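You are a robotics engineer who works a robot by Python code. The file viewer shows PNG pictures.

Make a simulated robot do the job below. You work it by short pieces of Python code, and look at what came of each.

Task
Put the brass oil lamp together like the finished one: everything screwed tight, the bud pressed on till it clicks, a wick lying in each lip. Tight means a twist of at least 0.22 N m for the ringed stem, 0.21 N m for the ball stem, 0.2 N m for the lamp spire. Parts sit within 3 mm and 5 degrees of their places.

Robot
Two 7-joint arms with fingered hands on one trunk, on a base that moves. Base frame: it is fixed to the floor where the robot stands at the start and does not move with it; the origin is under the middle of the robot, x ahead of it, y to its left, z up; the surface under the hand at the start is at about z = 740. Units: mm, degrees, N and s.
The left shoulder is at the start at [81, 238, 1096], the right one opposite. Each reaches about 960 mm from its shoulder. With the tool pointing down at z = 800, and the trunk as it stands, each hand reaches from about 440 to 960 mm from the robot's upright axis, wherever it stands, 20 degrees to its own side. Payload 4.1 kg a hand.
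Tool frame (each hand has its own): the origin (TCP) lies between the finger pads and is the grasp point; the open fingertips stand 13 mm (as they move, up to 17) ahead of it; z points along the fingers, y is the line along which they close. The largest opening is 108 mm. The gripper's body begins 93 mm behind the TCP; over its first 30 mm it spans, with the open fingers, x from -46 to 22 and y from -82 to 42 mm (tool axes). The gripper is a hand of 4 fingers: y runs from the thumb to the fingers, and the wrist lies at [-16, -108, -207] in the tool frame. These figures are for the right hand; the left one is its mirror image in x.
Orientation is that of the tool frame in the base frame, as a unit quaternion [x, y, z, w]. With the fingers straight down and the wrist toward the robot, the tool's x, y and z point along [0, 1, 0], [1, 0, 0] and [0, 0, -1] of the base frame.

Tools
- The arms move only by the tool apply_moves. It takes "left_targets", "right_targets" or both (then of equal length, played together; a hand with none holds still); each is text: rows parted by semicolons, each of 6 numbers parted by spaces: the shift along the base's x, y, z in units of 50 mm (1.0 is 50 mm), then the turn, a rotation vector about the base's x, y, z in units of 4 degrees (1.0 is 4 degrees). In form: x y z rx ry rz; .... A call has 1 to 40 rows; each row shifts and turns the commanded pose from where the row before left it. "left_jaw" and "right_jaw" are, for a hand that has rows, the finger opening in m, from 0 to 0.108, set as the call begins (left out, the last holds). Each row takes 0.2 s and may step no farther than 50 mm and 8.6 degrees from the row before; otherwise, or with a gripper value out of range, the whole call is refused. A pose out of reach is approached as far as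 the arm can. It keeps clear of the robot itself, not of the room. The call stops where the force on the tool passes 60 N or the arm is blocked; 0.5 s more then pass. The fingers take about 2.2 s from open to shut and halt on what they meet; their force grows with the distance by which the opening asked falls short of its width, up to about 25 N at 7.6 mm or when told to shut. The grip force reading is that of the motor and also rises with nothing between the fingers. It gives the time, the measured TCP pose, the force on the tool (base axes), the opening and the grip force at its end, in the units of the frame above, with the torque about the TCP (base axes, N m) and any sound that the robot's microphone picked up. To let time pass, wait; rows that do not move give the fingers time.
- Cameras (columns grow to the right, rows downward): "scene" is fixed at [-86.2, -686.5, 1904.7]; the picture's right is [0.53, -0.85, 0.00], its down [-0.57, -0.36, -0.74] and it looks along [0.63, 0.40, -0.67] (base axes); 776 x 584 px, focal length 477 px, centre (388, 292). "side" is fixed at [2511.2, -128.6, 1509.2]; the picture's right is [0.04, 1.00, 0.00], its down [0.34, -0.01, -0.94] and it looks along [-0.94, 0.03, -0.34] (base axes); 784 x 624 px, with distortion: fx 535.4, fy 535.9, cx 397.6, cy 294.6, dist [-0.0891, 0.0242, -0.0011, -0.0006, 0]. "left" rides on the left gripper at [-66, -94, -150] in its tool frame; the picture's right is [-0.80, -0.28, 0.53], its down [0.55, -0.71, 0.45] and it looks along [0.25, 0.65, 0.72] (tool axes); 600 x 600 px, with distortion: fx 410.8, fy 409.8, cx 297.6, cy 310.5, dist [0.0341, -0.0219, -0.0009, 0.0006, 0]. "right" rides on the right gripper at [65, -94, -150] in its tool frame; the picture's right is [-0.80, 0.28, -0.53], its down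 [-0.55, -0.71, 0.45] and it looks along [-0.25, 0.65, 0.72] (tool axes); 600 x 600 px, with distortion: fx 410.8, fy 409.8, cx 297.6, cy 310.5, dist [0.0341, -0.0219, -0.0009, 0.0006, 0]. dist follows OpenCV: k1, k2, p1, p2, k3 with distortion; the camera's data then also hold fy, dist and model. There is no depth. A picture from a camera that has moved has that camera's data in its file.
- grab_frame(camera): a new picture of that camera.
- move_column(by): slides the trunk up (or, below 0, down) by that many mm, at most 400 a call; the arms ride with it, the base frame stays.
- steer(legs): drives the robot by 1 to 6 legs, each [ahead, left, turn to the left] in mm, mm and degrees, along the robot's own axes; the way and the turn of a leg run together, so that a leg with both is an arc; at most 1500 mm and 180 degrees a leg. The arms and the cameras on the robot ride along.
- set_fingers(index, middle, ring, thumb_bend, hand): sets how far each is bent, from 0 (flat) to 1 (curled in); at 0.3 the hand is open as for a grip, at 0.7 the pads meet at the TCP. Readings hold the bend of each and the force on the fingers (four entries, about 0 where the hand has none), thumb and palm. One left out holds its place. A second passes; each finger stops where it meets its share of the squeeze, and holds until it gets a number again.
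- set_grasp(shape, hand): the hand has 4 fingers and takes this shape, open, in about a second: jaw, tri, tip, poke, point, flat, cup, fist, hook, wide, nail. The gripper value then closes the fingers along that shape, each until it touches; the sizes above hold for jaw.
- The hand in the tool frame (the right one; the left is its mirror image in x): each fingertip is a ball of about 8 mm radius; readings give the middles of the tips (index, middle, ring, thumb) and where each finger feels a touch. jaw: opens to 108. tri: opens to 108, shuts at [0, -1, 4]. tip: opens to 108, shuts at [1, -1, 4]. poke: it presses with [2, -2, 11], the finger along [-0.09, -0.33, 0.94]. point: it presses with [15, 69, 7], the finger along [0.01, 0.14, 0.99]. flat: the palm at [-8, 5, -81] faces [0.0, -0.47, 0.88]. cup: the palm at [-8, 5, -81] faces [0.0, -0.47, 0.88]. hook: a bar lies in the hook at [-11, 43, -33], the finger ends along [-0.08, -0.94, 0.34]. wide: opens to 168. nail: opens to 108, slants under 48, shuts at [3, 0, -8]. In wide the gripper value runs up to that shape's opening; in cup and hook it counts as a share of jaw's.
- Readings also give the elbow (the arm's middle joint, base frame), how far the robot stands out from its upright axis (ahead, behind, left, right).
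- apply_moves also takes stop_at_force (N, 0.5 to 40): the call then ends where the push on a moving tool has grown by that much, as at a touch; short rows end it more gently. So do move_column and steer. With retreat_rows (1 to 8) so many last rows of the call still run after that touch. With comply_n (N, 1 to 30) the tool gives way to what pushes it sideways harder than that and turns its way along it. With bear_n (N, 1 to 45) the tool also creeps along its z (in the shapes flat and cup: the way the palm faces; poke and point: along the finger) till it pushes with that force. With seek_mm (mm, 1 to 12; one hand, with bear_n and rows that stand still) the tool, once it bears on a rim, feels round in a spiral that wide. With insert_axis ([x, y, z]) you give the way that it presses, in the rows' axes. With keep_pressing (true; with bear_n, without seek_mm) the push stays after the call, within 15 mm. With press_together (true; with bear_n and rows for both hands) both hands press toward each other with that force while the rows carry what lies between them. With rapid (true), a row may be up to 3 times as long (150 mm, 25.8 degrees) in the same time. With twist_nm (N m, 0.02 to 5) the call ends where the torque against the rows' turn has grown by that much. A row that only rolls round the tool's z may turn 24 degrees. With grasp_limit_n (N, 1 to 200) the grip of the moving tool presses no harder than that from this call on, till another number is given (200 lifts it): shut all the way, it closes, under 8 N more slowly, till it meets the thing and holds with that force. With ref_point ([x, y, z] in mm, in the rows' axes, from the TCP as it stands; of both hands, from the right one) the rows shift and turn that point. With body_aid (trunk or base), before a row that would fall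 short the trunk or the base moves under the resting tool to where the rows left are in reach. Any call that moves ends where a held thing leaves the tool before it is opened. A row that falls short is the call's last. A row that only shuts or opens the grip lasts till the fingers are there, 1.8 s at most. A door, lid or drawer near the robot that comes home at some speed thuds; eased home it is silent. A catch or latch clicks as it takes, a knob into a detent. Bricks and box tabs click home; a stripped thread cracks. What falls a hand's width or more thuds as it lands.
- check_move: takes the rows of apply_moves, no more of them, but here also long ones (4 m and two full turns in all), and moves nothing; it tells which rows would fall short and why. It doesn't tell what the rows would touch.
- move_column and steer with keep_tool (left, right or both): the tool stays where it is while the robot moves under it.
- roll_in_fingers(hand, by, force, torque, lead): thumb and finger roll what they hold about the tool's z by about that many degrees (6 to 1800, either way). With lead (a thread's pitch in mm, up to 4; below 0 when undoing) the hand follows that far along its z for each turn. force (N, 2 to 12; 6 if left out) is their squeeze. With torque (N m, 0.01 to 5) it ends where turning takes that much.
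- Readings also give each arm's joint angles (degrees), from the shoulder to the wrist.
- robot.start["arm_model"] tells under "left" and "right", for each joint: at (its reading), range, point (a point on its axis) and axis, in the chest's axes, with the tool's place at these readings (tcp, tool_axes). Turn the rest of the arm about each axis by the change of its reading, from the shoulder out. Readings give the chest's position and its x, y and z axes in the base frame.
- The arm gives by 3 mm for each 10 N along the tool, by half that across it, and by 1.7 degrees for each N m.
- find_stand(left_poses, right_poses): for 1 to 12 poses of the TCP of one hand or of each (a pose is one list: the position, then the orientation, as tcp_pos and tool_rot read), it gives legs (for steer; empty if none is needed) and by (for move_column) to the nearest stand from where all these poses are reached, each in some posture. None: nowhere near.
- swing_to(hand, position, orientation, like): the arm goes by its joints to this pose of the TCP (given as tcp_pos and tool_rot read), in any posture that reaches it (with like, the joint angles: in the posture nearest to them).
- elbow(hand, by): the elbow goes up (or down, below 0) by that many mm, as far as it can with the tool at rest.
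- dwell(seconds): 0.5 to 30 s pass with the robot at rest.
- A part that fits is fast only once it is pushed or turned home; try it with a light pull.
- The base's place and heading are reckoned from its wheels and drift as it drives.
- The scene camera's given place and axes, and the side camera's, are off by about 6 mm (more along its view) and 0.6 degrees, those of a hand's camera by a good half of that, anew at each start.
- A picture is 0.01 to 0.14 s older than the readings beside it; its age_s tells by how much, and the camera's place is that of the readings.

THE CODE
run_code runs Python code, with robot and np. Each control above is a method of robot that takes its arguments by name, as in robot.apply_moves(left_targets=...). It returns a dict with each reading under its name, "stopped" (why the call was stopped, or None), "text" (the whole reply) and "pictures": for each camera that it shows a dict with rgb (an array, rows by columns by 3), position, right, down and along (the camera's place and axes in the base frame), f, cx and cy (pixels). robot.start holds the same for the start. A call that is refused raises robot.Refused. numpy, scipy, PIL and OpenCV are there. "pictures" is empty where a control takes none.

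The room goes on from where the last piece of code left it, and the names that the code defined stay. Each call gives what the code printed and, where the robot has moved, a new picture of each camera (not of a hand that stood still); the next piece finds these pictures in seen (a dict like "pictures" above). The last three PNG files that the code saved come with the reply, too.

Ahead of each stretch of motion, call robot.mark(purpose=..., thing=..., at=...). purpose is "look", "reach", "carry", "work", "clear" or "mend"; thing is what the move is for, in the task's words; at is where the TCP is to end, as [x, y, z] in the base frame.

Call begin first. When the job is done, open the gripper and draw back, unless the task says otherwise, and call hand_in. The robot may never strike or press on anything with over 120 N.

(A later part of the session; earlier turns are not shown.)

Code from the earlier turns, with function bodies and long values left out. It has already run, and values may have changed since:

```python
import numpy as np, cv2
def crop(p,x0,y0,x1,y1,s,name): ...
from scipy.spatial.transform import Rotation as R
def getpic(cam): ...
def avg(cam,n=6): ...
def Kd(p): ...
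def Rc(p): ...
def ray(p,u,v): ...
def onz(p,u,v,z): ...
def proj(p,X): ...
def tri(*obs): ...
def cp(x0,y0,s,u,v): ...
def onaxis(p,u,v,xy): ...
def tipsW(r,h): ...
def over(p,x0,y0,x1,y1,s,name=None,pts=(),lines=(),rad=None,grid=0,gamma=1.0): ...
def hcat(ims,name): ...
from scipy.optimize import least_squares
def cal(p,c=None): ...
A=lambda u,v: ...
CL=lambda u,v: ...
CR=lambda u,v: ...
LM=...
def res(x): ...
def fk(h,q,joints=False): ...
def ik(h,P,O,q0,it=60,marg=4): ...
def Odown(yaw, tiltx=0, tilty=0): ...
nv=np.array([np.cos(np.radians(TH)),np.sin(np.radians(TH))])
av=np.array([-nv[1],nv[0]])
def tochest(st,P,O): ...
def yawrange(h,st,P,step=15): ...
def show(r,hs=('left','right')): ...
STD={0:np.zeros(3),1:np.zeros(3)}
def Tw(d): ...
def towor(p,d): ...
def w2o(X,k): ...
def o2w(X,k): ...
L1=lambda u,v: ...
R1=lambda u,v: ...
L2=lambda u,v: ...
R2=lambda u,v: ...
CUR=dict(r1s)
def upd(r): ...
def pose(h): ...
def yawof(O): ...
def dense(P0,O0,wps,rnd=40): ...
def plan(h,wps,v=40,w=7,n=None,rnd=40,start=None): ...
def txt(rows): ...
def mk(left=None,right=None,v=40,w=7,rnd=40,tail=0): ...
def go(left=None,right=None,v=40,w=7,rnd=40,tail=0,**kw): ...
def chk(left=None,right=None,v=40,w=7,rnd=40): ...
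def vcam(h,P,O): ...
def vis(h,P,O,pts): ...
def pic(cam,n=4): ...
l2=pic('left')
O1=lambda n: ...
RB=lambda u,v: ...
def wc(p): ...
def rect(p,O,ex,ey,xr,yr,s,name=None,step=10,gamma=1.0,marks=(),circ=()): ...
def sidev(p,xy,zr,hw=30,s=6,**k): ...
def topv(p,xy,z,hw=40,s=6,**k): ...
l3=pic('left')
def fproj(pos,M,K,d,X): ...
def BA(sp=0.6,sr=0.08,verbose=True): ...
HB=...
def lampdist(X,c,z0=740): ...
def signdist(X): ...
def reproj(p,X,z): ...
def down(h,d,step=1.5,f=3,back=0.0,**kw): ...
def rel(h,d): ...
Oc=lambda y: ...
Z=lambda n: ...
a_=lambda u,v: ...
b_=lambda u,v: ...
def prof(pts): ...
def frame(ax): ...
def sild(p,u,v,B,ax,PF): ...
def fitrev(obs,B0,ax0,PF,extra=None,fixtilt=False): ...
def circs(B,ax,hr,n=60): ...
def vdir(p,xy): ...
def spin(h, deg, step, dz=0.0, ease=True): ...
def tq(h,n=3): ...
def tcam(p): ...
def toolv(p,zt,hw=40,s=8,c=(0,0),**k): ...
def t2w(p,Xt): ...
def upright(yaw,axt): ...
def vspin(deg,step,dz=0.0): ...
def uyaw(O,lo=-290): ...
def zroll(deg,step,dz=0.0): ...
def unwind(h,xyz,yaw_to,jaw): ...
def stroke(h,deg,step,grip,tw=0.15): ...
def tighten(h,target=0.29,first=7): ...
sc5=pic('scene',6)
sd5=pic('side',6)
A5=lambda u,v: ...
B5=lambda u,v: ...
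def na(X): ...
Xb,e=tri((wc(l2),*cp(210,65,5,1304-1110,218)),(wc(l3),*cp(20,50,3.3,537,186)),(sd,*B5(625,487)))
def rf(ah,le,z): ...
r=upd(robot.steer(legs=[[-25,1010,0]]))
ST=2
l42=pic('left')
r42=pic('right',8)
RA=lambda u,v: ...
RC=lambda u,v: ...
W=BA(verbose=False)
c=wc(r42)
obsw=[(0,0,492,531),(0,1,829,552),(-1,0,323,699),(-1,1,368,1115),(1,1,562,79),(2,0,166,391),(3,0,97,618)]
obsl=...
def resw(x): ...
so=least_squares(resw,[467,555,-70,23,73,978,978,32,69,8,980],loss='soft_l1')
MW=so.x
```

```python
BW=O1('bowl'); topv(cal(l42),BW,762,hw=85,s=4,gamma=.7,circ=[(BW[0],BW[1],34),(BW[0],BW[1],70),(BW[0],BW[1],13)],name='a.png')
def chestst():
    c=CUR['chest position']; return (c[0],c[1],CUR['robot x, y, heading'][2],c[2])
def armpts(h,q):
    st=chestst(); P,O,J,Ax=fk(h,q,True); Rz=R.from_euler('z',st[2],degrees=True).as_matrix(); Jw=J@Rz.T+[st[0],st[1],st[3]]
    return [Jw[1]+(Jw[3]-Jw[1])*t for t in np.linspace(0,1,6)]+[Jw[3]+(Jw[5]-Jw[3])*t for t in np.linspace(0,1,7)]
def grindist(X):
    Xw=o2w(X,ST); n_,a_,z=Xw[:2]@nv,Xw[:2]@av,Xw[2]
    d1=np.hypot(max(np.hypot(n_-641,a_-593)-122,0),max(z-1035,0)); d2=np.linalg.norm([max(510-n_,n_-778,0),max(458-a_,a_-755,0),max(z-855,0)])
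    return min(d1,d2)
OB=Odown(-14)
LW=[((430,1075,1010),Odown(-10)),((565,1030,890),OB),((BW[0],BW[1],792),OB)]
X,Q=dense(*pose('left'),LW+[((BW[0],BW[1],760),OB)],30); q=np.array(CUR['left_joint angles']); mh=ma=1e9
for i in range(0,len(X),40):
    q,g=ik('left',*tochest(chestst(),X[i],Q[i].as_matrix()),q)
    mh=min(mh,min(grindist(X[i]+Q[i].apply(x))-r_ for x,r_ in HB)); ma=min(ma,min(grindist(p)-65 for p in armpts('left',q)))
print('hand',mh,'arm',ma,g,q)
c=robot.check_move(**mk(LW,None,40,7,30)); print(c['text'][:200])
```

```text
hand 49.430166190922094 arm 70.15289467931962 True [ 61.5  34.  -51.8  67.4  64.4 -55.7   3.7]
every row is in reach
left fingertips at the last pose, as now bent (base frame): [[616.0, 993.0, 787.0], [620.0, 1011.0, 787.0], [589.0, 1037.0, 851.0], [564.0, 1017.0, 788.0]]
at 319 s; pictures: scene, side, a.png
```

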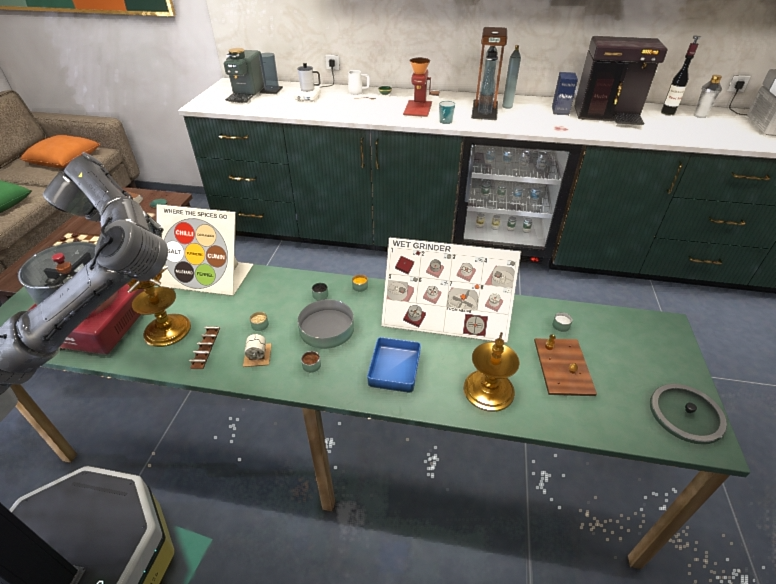

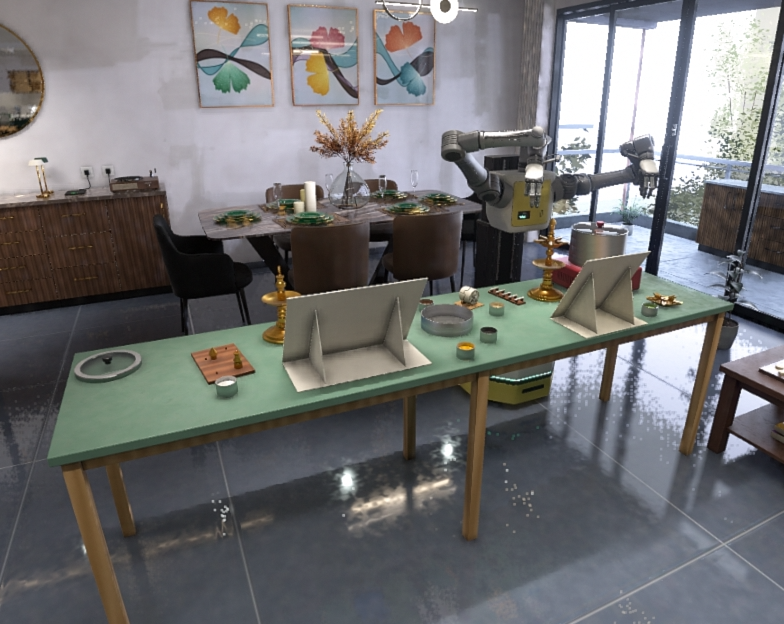

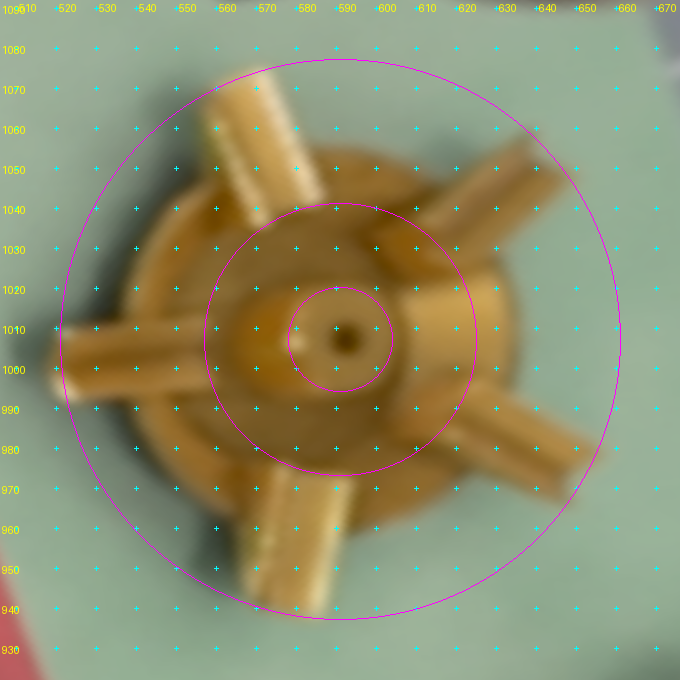

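```python
OB=Odown(-30)
LW=[((430,1080,1010),Odown(-18)),((570,1030,890),OB),((591,1007,790),OB)]
c=robot.check_move(**mk(LW,None,40,7,30)); print(c['text'][:100])
if c['text'].startswith('every row'):
    r=go(LW,v=40,w=7,rnd=30,left_jaw=0.033)
    l43=pic('left')
    topv(cal(l43),BW,762.5,hw=80,s=6,gamma=.7,circ=[(591.5,1007,34),(591.5,1007,70),(591.5,1007,13),(591.5,1007,4.3)],name='a.png')
```

```text
every row is in reach
left fingertips at the last pose, as now bent (base frame): [[610.0, 986.0, 78
t 323.2 stopped: None | base [-116.7, 556.2, 21.6] chest [-111.2, 557.7, 1091.4]
left tcp [591.3, 1007.0, 790.0] yaw -30.0 z [-0.001, 0.002, -1.0] F [0.4, -1.0, 0.4] T [0.0, -0.01, 0.01] gap 33.2 grip 0.1 tri
   ff [0.0, 0.1, 0.1, 0.0, 0.0, 0.0] tips [[-9.3, 24.5, 4.9], [8.9, 24.2, 3.2], [26.5, -7.5, -60.2], [2.5, -24.7, 3.0]] q [64.0, 33.4, -46.9, 61.9, 77.3, -61.1, -20.9] elb [159.3, 1050.7, 992.1]
   extra {"left joints allow a turn about the tool's z of": [20.0, -130.0]}
at 323 s; pictures: scene, left, side, a.png
```

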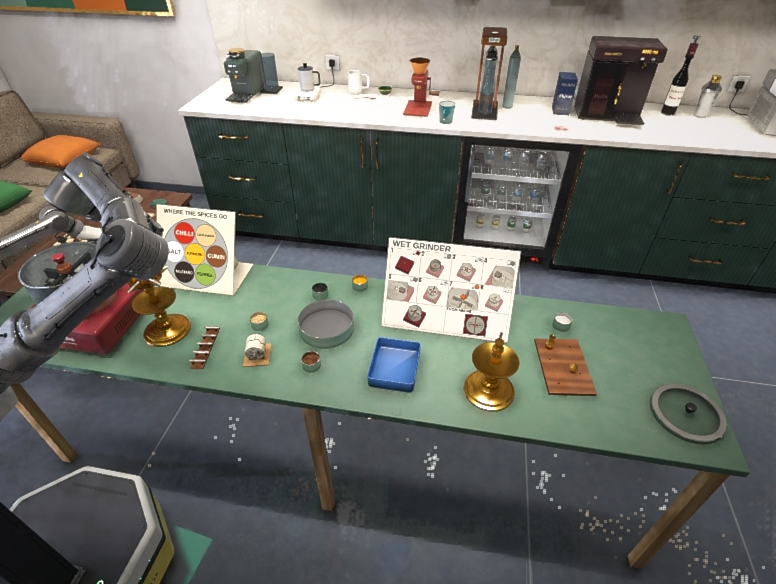

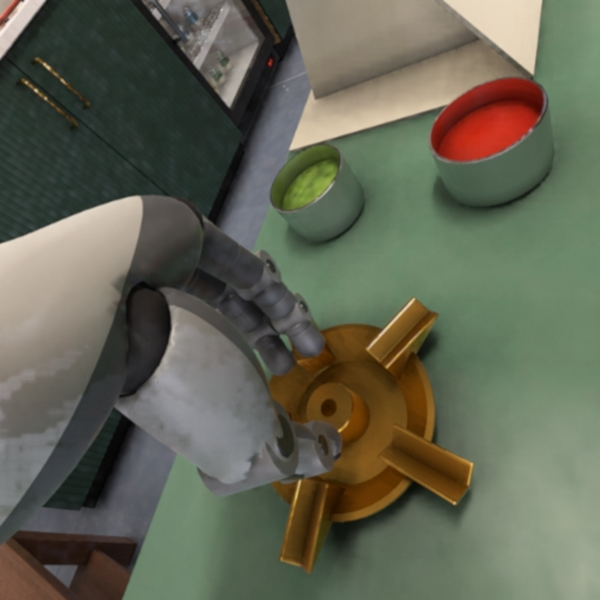

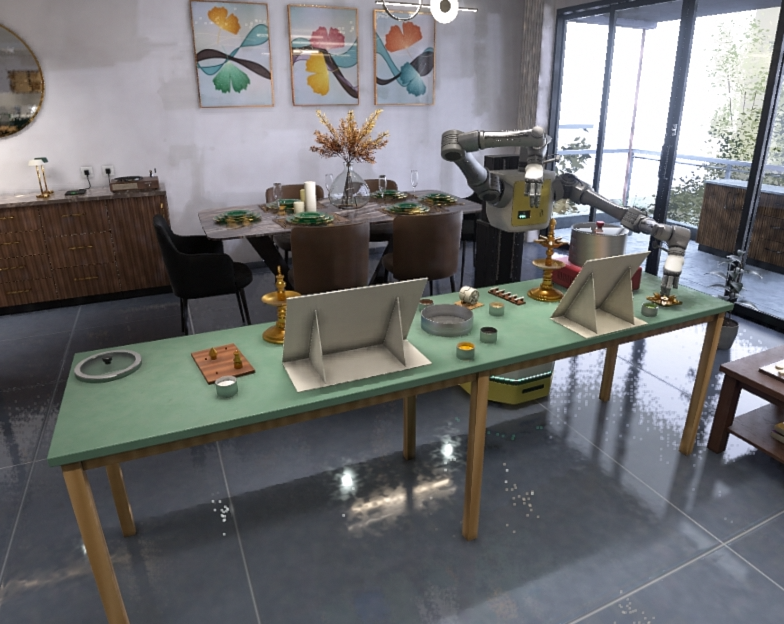

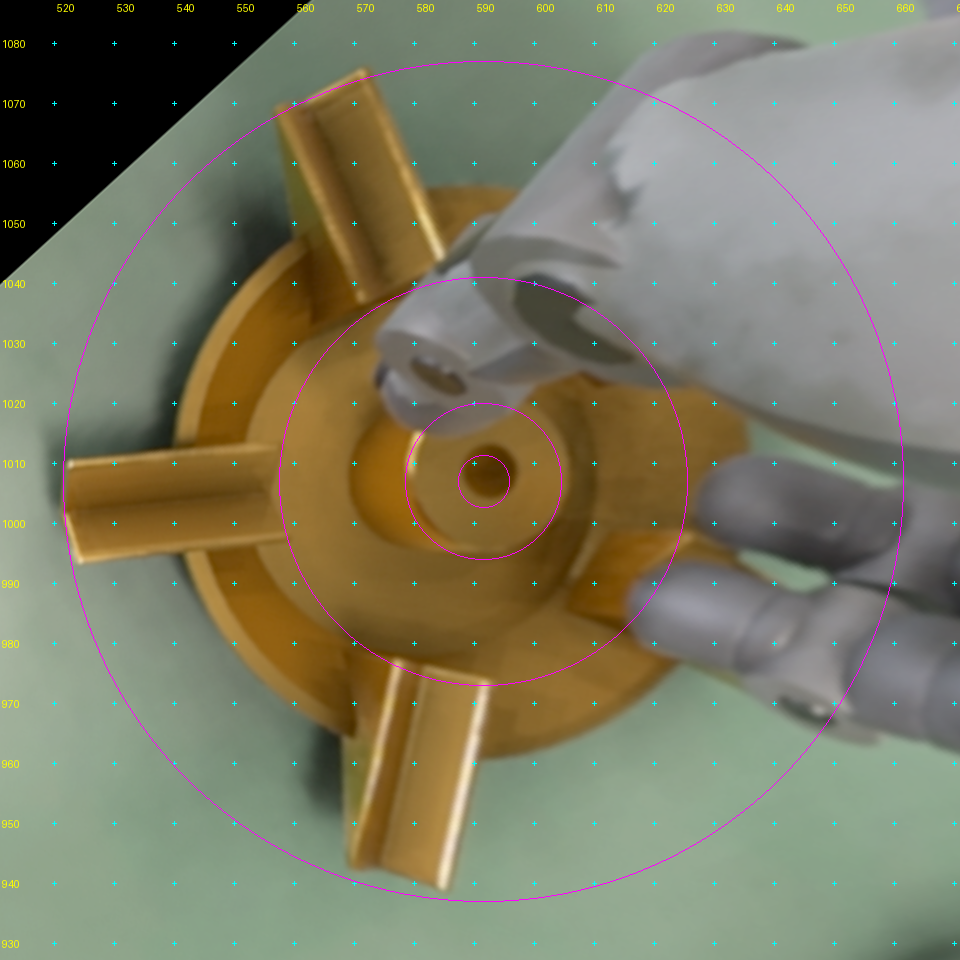

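```python
d=np.array([592.5,1008.6,762.5])-t2w(l43,(0.8,1.2,-3.0)); print(d)
rows=[[d[0]/50,d[1]/50,-6/50,0,0,0],[0,0,-5/50,0,0,0],[0,0,-5/50,0,0,0]]+[[0,0,(d[2]+16)/6/50,0,0,0]]*6
r=upd(robot.apply_moves(left_targets=txt(rows),stop_at_force=3)); show(r,['left'])
r=upd(robot.apply_moves(left_targets=Z(3),left_jaw=0.0,grasp_limit_n=19)); show(r,['left'])
l44=pic('left')
robot.mark(purpose='carry',thing='oil bowl',at=[818,-440,1020])
r=go(rel('left',[0,0,22]),v=8,w=3,tail=2)
l45=pic('left')
hcat([toolv(p,-3,hw=75,s=5,gamma=.7,circ=[(0.8,0,4.3),(0.8,0,70)]) for p in (l44,l45)],'a.png')
```

```text
[ -1.2   1.6 -29.7]
t 325.5 stopped: stopped in row 9 (left hand): the force on the tool changed by as much as was asked; the commanded pose now lies on the row's line, as far along as the tool got | base [-116.7, 556.2, 21.6] chest [-111.4, 557.5, 1091.4]
left tcp [590.6, 1009.3, 766.1] yaw -30.0 z [0.0, 0.0, -1.0] F [0.9, -0.4, 1.2] T [-0.01, -0.05, 0.0] gap 33.2 grip 0.0 tri
   ff [0.0, 1.7, 0.0, 0.1, 0.1, 0.0] tips [[-9.3, 24.5, 4.9], [8.9, 24.2, 3.2], [26.5, -7.5, -60.2], [2.5, -24.7, 3.0]] q [62.6, 32.3, -46.9, 60.0, 77.0, -59.4, -23.0] elb [158.5, 1048.5, 978.5]
   extra {'left_touch': [None, [7.8, 40.3, 0.9], None, None], "left joints allow a turn about the tool's z of": [20.0, -120.0], 'stopped in row 9 (left hand)': "the force on the tool changed by as much as was asked; the commanded pose now lies on the row's line, as far along as the tool got"}
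t 327.0 stopped: None | base [-116.7, 556.2, 21.6] chest [-111.3, 557.6, 1091.4]
left tcp [590.8, 1009.7, 766.4] yaw -30.0 z [-0.001, 0.002, -1.0] F [2.0, 0.9, 3.7] T [-0.06, -0.03, -0.02] gap 18.0 grip 18.6 tri
   ff [10.2, 6.6, 0.0, 0.0, 16.7, 0.0] tips [[-10.7, 16.4, 3.6], [10.1, 14.9, 4.0], [27.4, -8.0, -64.0], [0.2, -18.1, 2.8]] q [62.7, 32.3, -46.8, 59.9, 77.1, -59.5, -23.0] elb [159.1, 1048.5, 978.8]
   extra {'left_mean force': [1.11, 0.05, 2.36], 'left_touch': [[-9.0, 11.4, 4.1], [7.2, 10.6, 4.3], None, [-0.5, -12.5, 3.1]], 'right_mean force': [-0.08, 0.01, -0.2], "left joints allow a turn about the tool's z of": [20.0, -120.0]}
t 328.9 stopped: None | base [-116.7, 556.2, 21.6] chest [-110.8, 557.9, 1091.4]
left tcp [590.9, 1011.0, 786.8] yaw -30.0 z [-0.001, 0.002, -1.0] F [0.1, 0.5, -2.9] T [0.03, 0.02, -0.01] gap 16.7 grip 19.3 tri
   ff [10.7, 6.4, 0.0, 0.1, 16.3, 0.0] tips [[-10.7, 16.4, 3.6], [8.7, 14.1, 4.2], [26.9, -4.6, -70.8], [0.2, -18.1, 2.8]] q [63.6, 33.4, -46.3, 61.9, 77.0, -61.3, -21.3] elb [157.2, 1052.3, 988.1]
   extra {'left_mean force': [0.0, 0.21, -3.03], 'left_touch': [[-9.5, 10.5, 4.2], [7.1, 9.9, 3.9], None, [-1.6, -13.0, 2.7]], 'right_mean force': [0.0, 0.04, -0.29], "left joints allow a turn about the tool's z of": [20.0, -130.0]}
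at 329 s; pictures: scene, left, side, a.png
```

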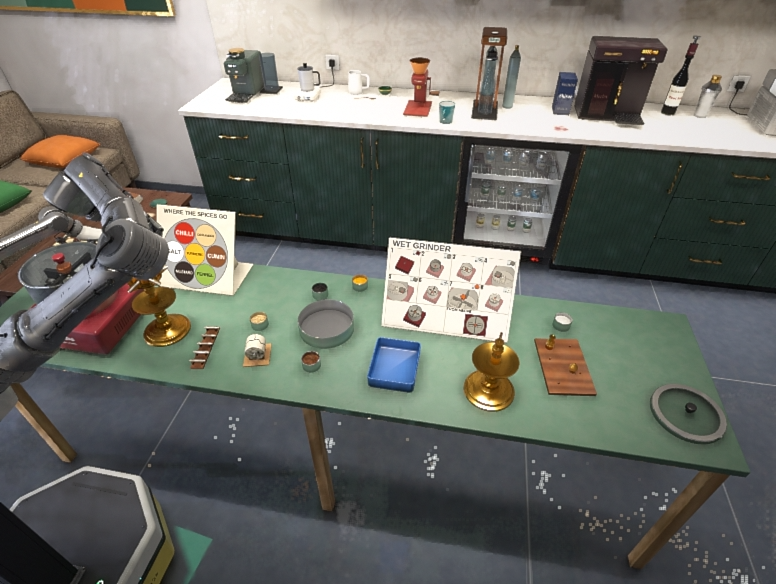

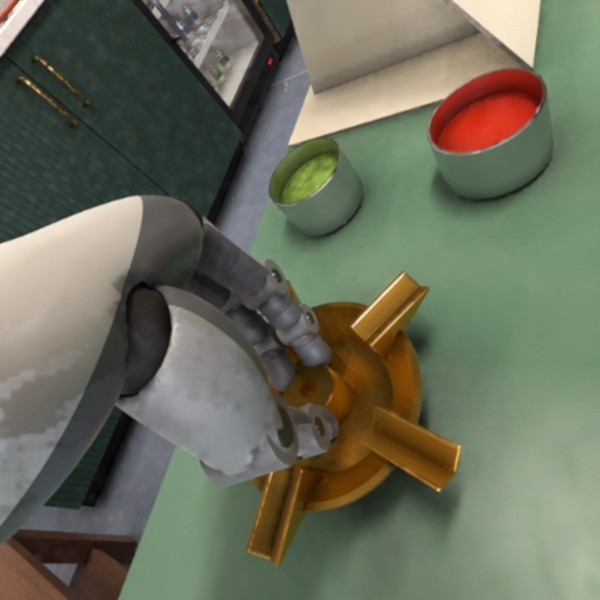

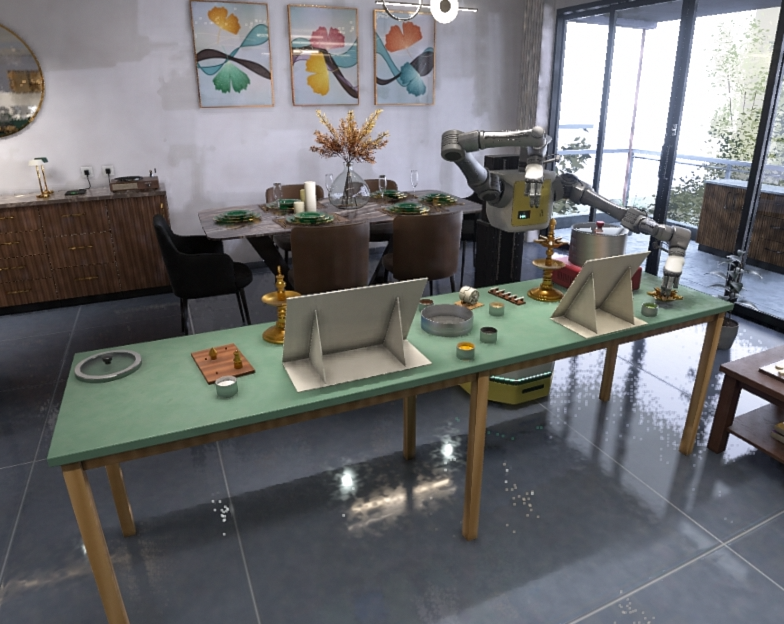

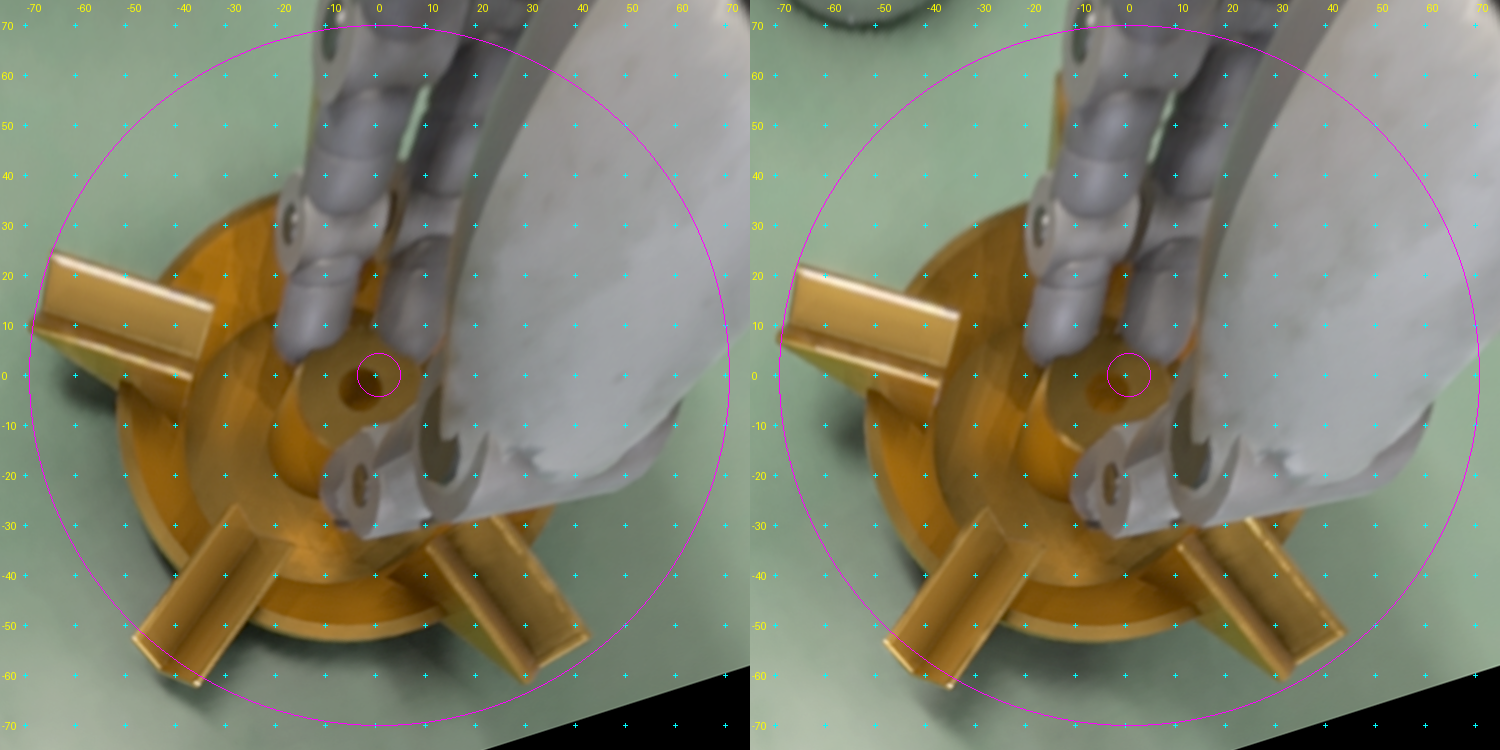

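```python
robot.mark(purpose='mend',thing='oil bowl',at=[591,1010,761])
rows=[[0,0,-5/50,0,0,0]]*3+[[0,0,-1.3/50,0,0,0]]*7
r=upd(robot.apply_moves(left_targets=txt(rows),stop_at_force=3.5)); show(r,['left'])
r=upd(robot.apply_moves(left_targets=Z(2),left_jaw=0.022)); show(r,['left'])
O=pose('left')[1]; s=O@np.array([-1,-0.8,0])
rows=[[s[0]/50,s[1]/50,-1/50,0,0,0]]+[[0,0,-1.1/50,0,0,0]]*5
r=upd(robot.apply_moves(left_targets=txt(rows),stop_at_force=6)); show(r,['left'])
r=upd(robot.apply_moves(left_targets=Z(3),left_jaw=0.0,grasp_limit_n=19)); show(r,['left'])
l46=pic('left')
toolv(l46,-3,hw=75,s=5,gamma=.7,circ=[(-1.4,0,4.3),(-1.4,0,70)],name='a.png')
```

```text
t 331.6 stopped: stopped in row 10 (left hand): the force on the tool changed by as much as was asked; the commanded pose now lies on the row's line, as far along as the tool got | base [-116.7, 556.2, 21.6] chest [-111.1, 557.8, 1091.4]
left tcp [588.9, 1010.2, 766.7] yaw -30.0 z [0.0, 0.0, -1.0] F [-0.4, -0.1, -2.1] T [-0.01, -0.07, -0.04] gap 17.4 grip 18.9 tri
   ff [12.0, 6.2, 0.0, 0.1, 16.9, 0.0] tips [[-10.5, 14.3, 4.0], [8.7, 14.1, 4.2], [26.9, -4.6, -70.8], [0.7, -18.1, 2.9]] q [62.4, 32.5, -46.4, 60.5, 76.7, -59.8, -22.7] elb [157.1, 1047.4, 980.8]
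   extra {'left_touch': [[-9.2, 11.5, 3.9], [5.8, 9.3, 4.1], None, [-1.0, -12.9, 3.2]], "left joints allow a turn about the tool's z of": [20.0, -130.0], 'stopped in row 10 (left hand)': "the force on the tool changed by as much as was asked; the commanded pose now lies on the row's line, as far along as the tool got"}
t 332.9 stopped: None | base [-116.7, 556.2, 21.6] chest [-111.3, 557.7, 1091.4]
left tcp [589.4, 1009.9, 766.7] yaw -30.0 z [0.0, 0.0, -1.0] F [0.1, -0.1, -0.8] T [-0.01, -0.02, 0.01] gap 23.4 grip 3.3 tri
   ff [0.0, 0.2, 0.0, 0.1, 0.0, 0.1] tips [[-9.3, 18.1, 3.9], [8.6, 17.8, 3.8], [26.8, -7.3, -62.1], [1.7, -22.4, 2.7]] q [62.5, 32.3, -46.4, 60.2, 76.7, -59.8, -22.8] elb [156.9, 1045.7, 981.8]
   extra {'left_mean force': [-0.1, 0.2, -0.12], 'right_mean force': [-0.02, -0.2, -0.15], "left joints allow a turn about the tool's z of": [20.0, -130.0]}
t 334.5 stopped: stopped in row 5 (left hand): the force on the tool changed by as much as was asked; the commanded pose now lies on the row's line, as far along as the tool got | base [-116.7, 556.2, 21.6] chest [-111.3, 557.6, 1091.4]
left tcp [589.1, 1009.7, 766.3] yaw -30.0 z [0.004, 0.0, -1.0] F [0.6, -1.1, 1.0] T [-0.04, 0.02, 0.0] gap 19.7 grip 1.2 tri
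   ff [1.3, 1.3, 0.1, 0.1, 0.7, 0.1] tips [[-9.1, 16.3, 5.4], [9.2, 14.5, 3.8], [26.9, -7.2, -62.8], [1.0, -21.1, 2.8]] q [62.2, 32.5, -46.3, 60.8, 76.4, -59.6, -22.6] elb [155.7, 1050.1, 979.9]
   extra {'left_touch': [[-7.9, 10.7, 5.2], [4.8, 33.1, 1.8], None, [-1.2, -13.7, 3.0]], "left joints allow a turn about the tool's z of": [20.0, -130.0], 'stopped in row 5 (left hand)': "the force on the tool changed by as much as was asked; the commanded pose now lies on the row's line, as far along as the tool got"}
t 335.8 stopped: None | base [-116.7, 556.2, 21.6] chest [-111.2, 557.9, 1091.4]
left tcp [587.0, 1009.4, 765.2] yaw -30.0 z [0.004, 0.0, -1.0] F [-0.5, 2.3, 0.4] T [0.01, -0.05, -0.02] gap 19.0 grip 18.8 tri
   ff [9.6, 6.5, 0.0, 0.1, 16.7, 0.1] tips [[-10.1, 15.9, 4.0], [10.0, 12.5, 2.9], [26.6, -5.0, -70.4], [0.1, -17.6, 2.5]] q [62.0, 32.6, -46.3, 61.2, 76.3, -59.6, -22.3] elb [153.0, 1050.0, 974.9]
   extra {'left_mean force': [0.35, 0.43, 0.24], 'left_touch': [[-9.5, 11.3, 4.3], [6.8, 8.7, 2.7], None, [-0.9, -14.0, 2.1]], 'right_mean force': [0.11, -0.01, 0.07], "left joints allow a turn about the tool's z of": [20.0, -130.0]}
at 336 s; pictures: scene, left, side, a.png
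```

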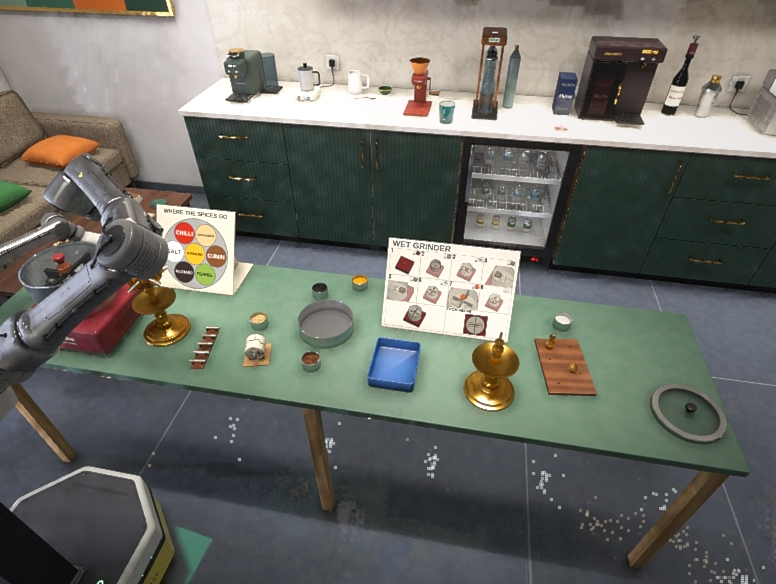

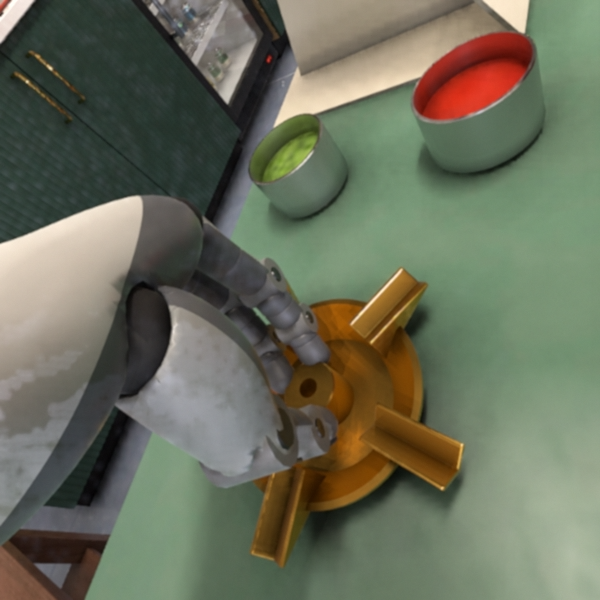

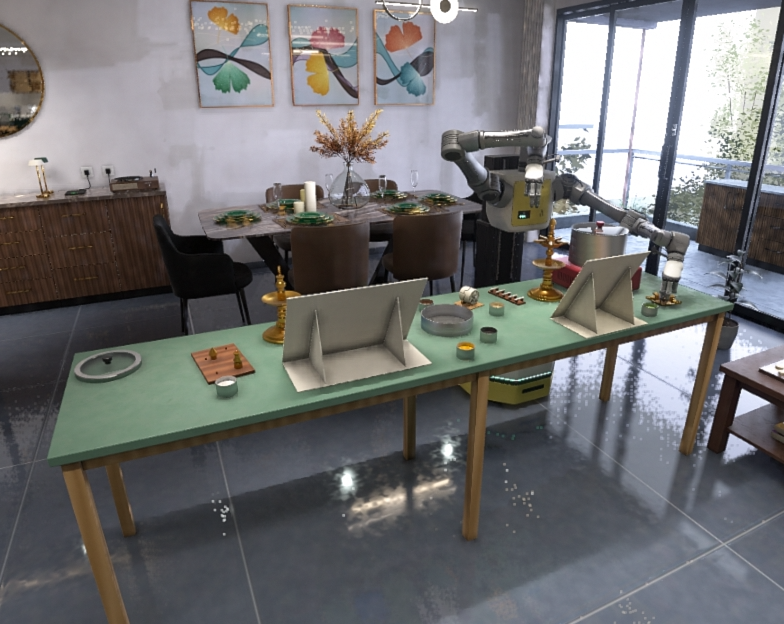

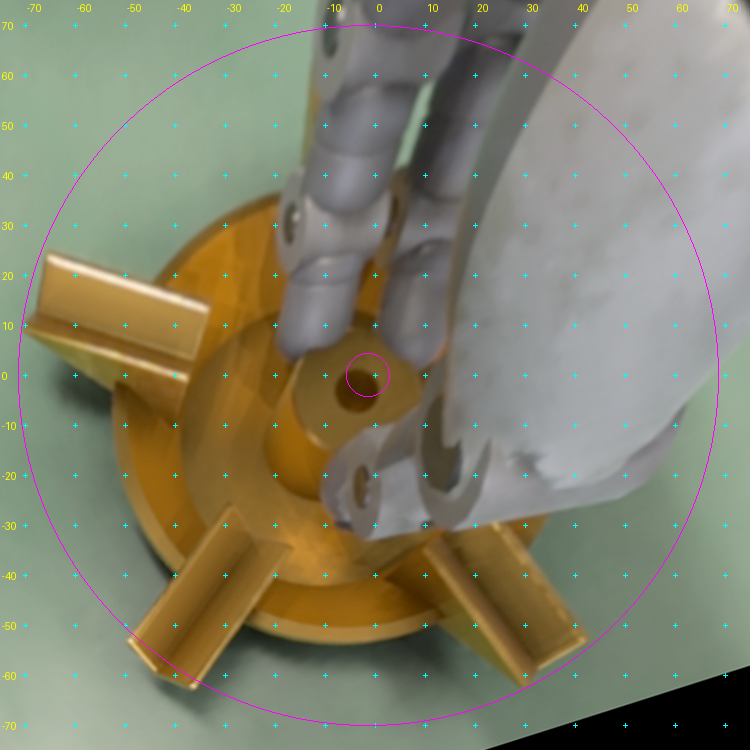

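```python
import inspect
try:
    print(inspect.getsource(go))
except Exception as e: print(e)
from PIL import Image
pl=pic('left'); ps=pic('scene'); pd=pic('side'); pr=pic('right')
print(pl.keys())
Image.fromarray(pl['rgb'].astype('uint8')).resize((1000,1000),Image.LANCZOS).save('a.png')
Image.fromarray(ps['rgb'].astype('uint8')).save('b.png')
Image.fromarray(pd['rgb'].astype('uint8')).save('c.png')
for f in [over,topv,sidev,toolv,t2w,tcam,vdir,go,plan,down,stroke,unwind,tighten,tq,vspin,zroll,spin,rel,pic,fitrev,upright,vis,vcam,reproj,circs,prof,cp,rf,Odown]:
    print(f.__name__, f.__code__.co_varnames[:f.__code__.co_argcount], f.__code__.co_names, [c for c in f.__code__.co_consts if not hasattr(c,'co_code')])
```

```text
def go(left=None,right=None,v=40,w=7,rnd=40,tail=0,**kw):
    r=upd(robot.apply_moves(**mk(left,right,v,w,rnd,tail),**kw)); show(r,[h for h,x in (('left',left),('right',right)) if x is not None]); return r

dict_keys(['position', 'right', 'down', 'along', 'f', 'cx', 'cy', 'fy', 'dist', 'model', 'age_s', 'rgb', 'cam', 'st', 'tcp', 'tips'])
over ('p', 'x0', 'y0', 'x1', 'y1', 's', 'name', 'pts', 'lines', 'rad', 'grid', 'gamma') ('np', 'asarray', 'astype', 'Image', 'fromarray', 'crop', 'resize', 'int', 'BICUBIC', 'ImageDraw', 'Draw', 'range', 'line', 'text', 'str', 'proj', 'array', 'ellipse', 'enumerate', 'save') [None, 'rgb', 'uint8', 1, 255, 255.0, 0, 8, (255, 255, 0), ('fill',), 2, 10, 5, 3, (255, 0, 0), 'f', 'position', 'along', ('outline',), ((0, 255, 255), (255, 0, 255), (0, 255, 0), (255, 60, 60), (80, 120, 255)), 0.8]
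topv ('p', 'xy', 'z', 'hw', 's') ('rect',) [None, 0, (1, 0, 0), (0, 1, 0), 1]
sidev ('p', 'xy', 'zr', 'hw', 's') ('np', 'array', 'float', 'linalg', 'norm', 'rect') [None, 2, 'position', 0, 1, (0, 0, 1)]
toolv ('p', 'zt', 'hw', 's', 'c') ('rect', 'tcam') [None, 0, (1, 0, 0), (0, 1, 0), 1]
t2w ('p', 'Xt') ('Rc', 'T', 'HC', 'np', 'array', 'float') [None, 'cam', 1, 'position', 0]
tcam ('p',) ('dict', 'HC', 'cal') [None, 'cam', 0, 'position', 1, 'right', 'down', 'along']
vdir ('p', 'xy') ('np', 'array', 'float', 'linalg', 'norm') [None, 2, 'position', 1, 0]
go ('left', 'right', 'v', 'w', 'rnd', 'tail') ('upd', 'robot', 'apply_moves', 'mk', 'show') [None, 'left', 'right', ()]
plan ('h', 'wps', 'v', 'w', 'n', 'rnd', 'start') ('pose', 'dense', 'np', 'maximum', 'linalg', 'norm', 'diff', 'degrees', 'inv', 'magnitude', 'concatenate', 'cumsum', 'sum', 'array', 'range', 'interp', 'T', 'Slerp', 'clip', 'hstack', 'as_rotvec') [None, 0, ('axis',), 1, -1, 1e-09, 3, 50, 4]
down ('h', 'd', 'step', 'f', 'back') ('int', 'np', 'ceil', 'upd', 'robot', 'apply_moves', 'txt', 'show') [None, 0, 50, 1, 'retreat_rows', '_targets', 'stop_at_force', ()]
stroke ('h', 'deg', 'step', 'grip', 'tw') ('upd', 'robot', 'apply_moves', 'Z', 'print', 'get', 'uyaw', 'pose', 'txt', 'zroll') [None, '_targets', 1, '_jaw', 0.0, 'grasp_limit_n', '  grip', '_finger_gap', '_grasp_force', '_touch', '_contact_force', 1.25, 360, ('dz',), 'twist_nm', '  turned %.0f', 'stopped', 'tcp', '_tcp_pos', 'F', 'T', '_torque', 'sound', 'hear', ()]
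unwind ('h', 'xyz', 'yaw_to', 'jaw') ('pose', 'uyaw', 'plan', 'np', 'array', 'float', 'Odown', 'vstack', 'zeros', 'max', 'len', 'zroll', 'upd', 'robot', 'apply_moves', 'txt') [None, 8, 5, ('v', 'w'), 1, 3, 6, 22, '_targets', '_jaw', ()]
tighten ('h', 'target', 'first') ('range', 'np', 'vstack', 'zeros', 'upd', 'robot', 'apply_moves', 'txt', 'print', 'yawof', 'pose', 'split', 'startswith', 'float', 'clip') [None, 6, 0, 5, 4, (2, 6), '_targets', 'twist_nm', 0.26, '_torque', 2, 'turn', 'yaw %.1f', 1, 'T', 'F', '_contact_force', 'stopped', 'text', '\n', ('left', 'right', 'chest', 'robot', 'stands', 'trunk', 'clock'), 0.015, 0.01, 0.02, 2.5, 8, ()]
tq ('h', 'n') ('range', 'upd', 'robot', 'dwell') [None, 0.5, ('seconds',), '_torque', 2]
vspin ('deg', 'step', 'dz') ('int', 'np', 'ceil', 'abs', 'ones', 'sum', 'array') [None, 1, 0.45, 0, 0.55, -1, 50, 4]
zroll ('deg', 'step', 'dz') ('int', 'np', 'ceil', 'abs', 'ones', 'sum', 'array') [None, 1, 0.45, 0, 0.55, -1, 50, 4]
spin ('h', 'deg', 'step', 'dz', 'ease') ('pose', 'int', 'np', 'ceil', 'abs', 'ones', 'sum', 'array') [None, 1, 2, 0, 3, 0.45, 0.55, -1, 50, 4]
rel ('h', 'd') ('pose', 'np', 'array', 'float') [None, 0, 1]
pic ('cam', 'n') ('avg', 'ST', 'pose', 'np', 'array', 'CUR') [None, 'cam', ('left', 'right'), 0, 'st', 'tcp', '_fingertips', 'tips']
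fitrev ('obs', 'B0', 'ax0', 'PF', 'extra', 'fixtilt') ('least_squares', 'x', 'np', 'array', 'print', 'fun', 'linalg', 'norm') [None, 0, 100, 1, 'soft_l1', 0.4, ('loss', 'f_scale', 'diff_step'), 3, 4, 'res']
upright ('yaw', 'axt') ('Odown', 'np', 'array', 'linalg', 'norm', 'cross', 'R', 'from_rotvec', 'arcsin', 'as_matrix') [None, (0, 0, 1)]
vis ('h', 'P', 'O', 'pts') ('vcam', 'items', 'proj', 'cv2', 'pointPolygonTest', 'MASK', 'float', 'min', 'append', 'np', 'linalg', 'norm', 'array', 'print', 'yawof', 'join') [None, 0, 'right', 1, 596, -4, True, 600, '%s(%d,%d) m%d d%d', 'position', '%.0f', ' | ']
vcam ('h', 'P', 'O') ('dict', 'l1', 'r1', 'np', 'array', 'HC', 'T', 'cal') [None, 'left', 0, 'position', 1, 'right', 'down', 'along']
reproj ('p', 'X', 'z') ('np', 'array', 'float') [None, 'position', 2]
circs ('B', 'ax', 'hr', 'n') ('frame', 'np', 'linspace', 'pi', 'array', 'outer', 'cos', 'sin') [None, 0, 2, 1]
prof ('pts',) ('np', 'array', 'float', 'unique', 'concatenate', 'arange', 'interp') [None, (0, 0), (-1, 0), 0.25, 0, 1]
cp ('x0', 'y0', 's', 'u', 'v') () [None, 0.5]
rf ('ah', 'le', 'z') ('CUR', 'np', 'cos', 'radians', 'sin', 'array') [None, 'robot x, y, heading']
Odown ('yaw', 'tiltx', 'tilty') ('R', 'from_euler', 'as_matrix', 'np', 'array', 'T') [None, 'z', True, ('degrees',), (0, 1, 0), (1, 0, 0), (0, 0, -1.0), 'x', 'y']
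at 336 s; pictures: a.png, b.png, c.png
```

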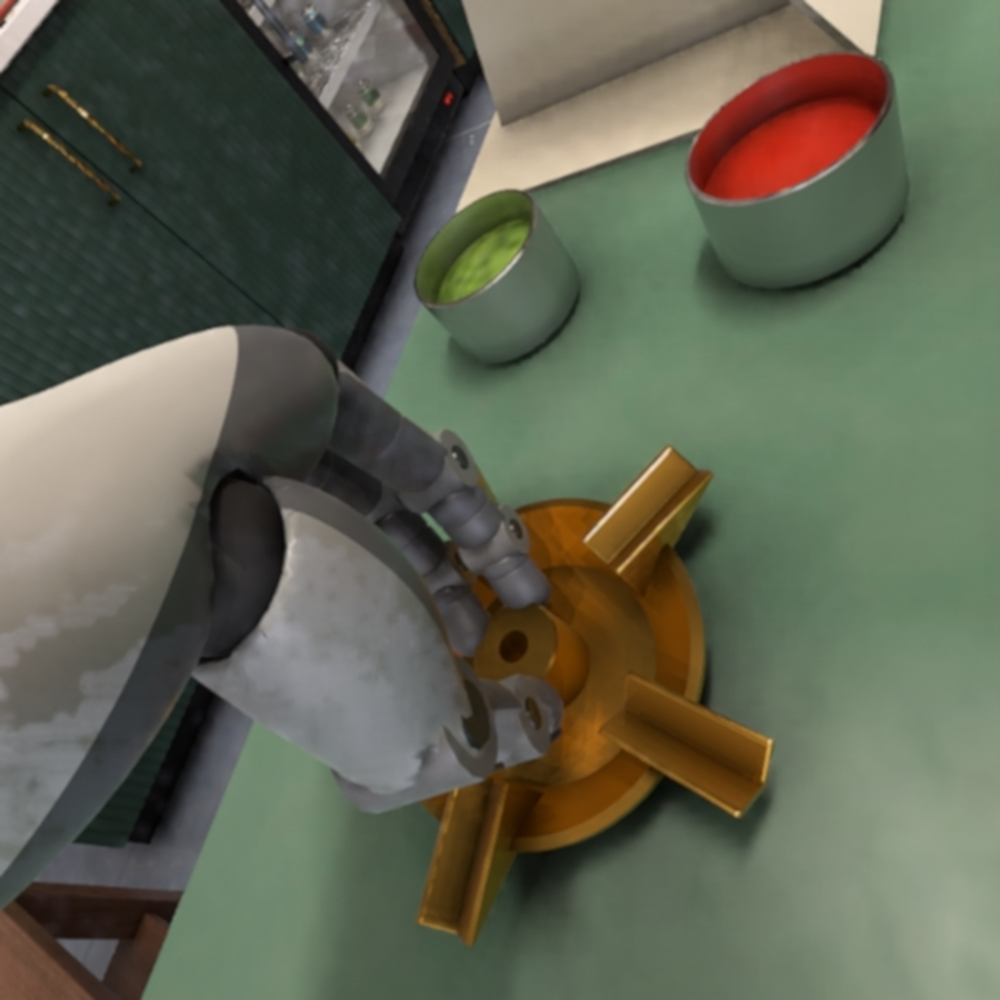

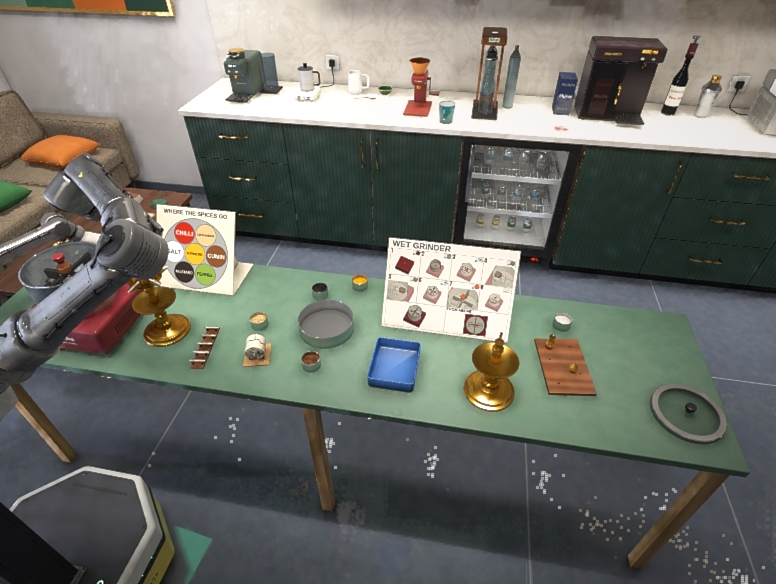

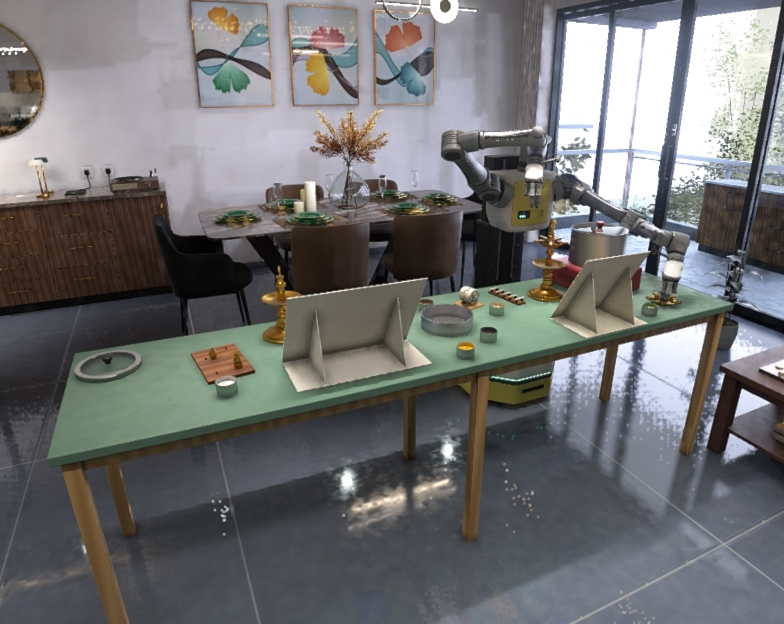

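```python
im=over(pl,230,280,400,460,6,'a.png')
```

```text
at 336 s; pictures: a.png
```

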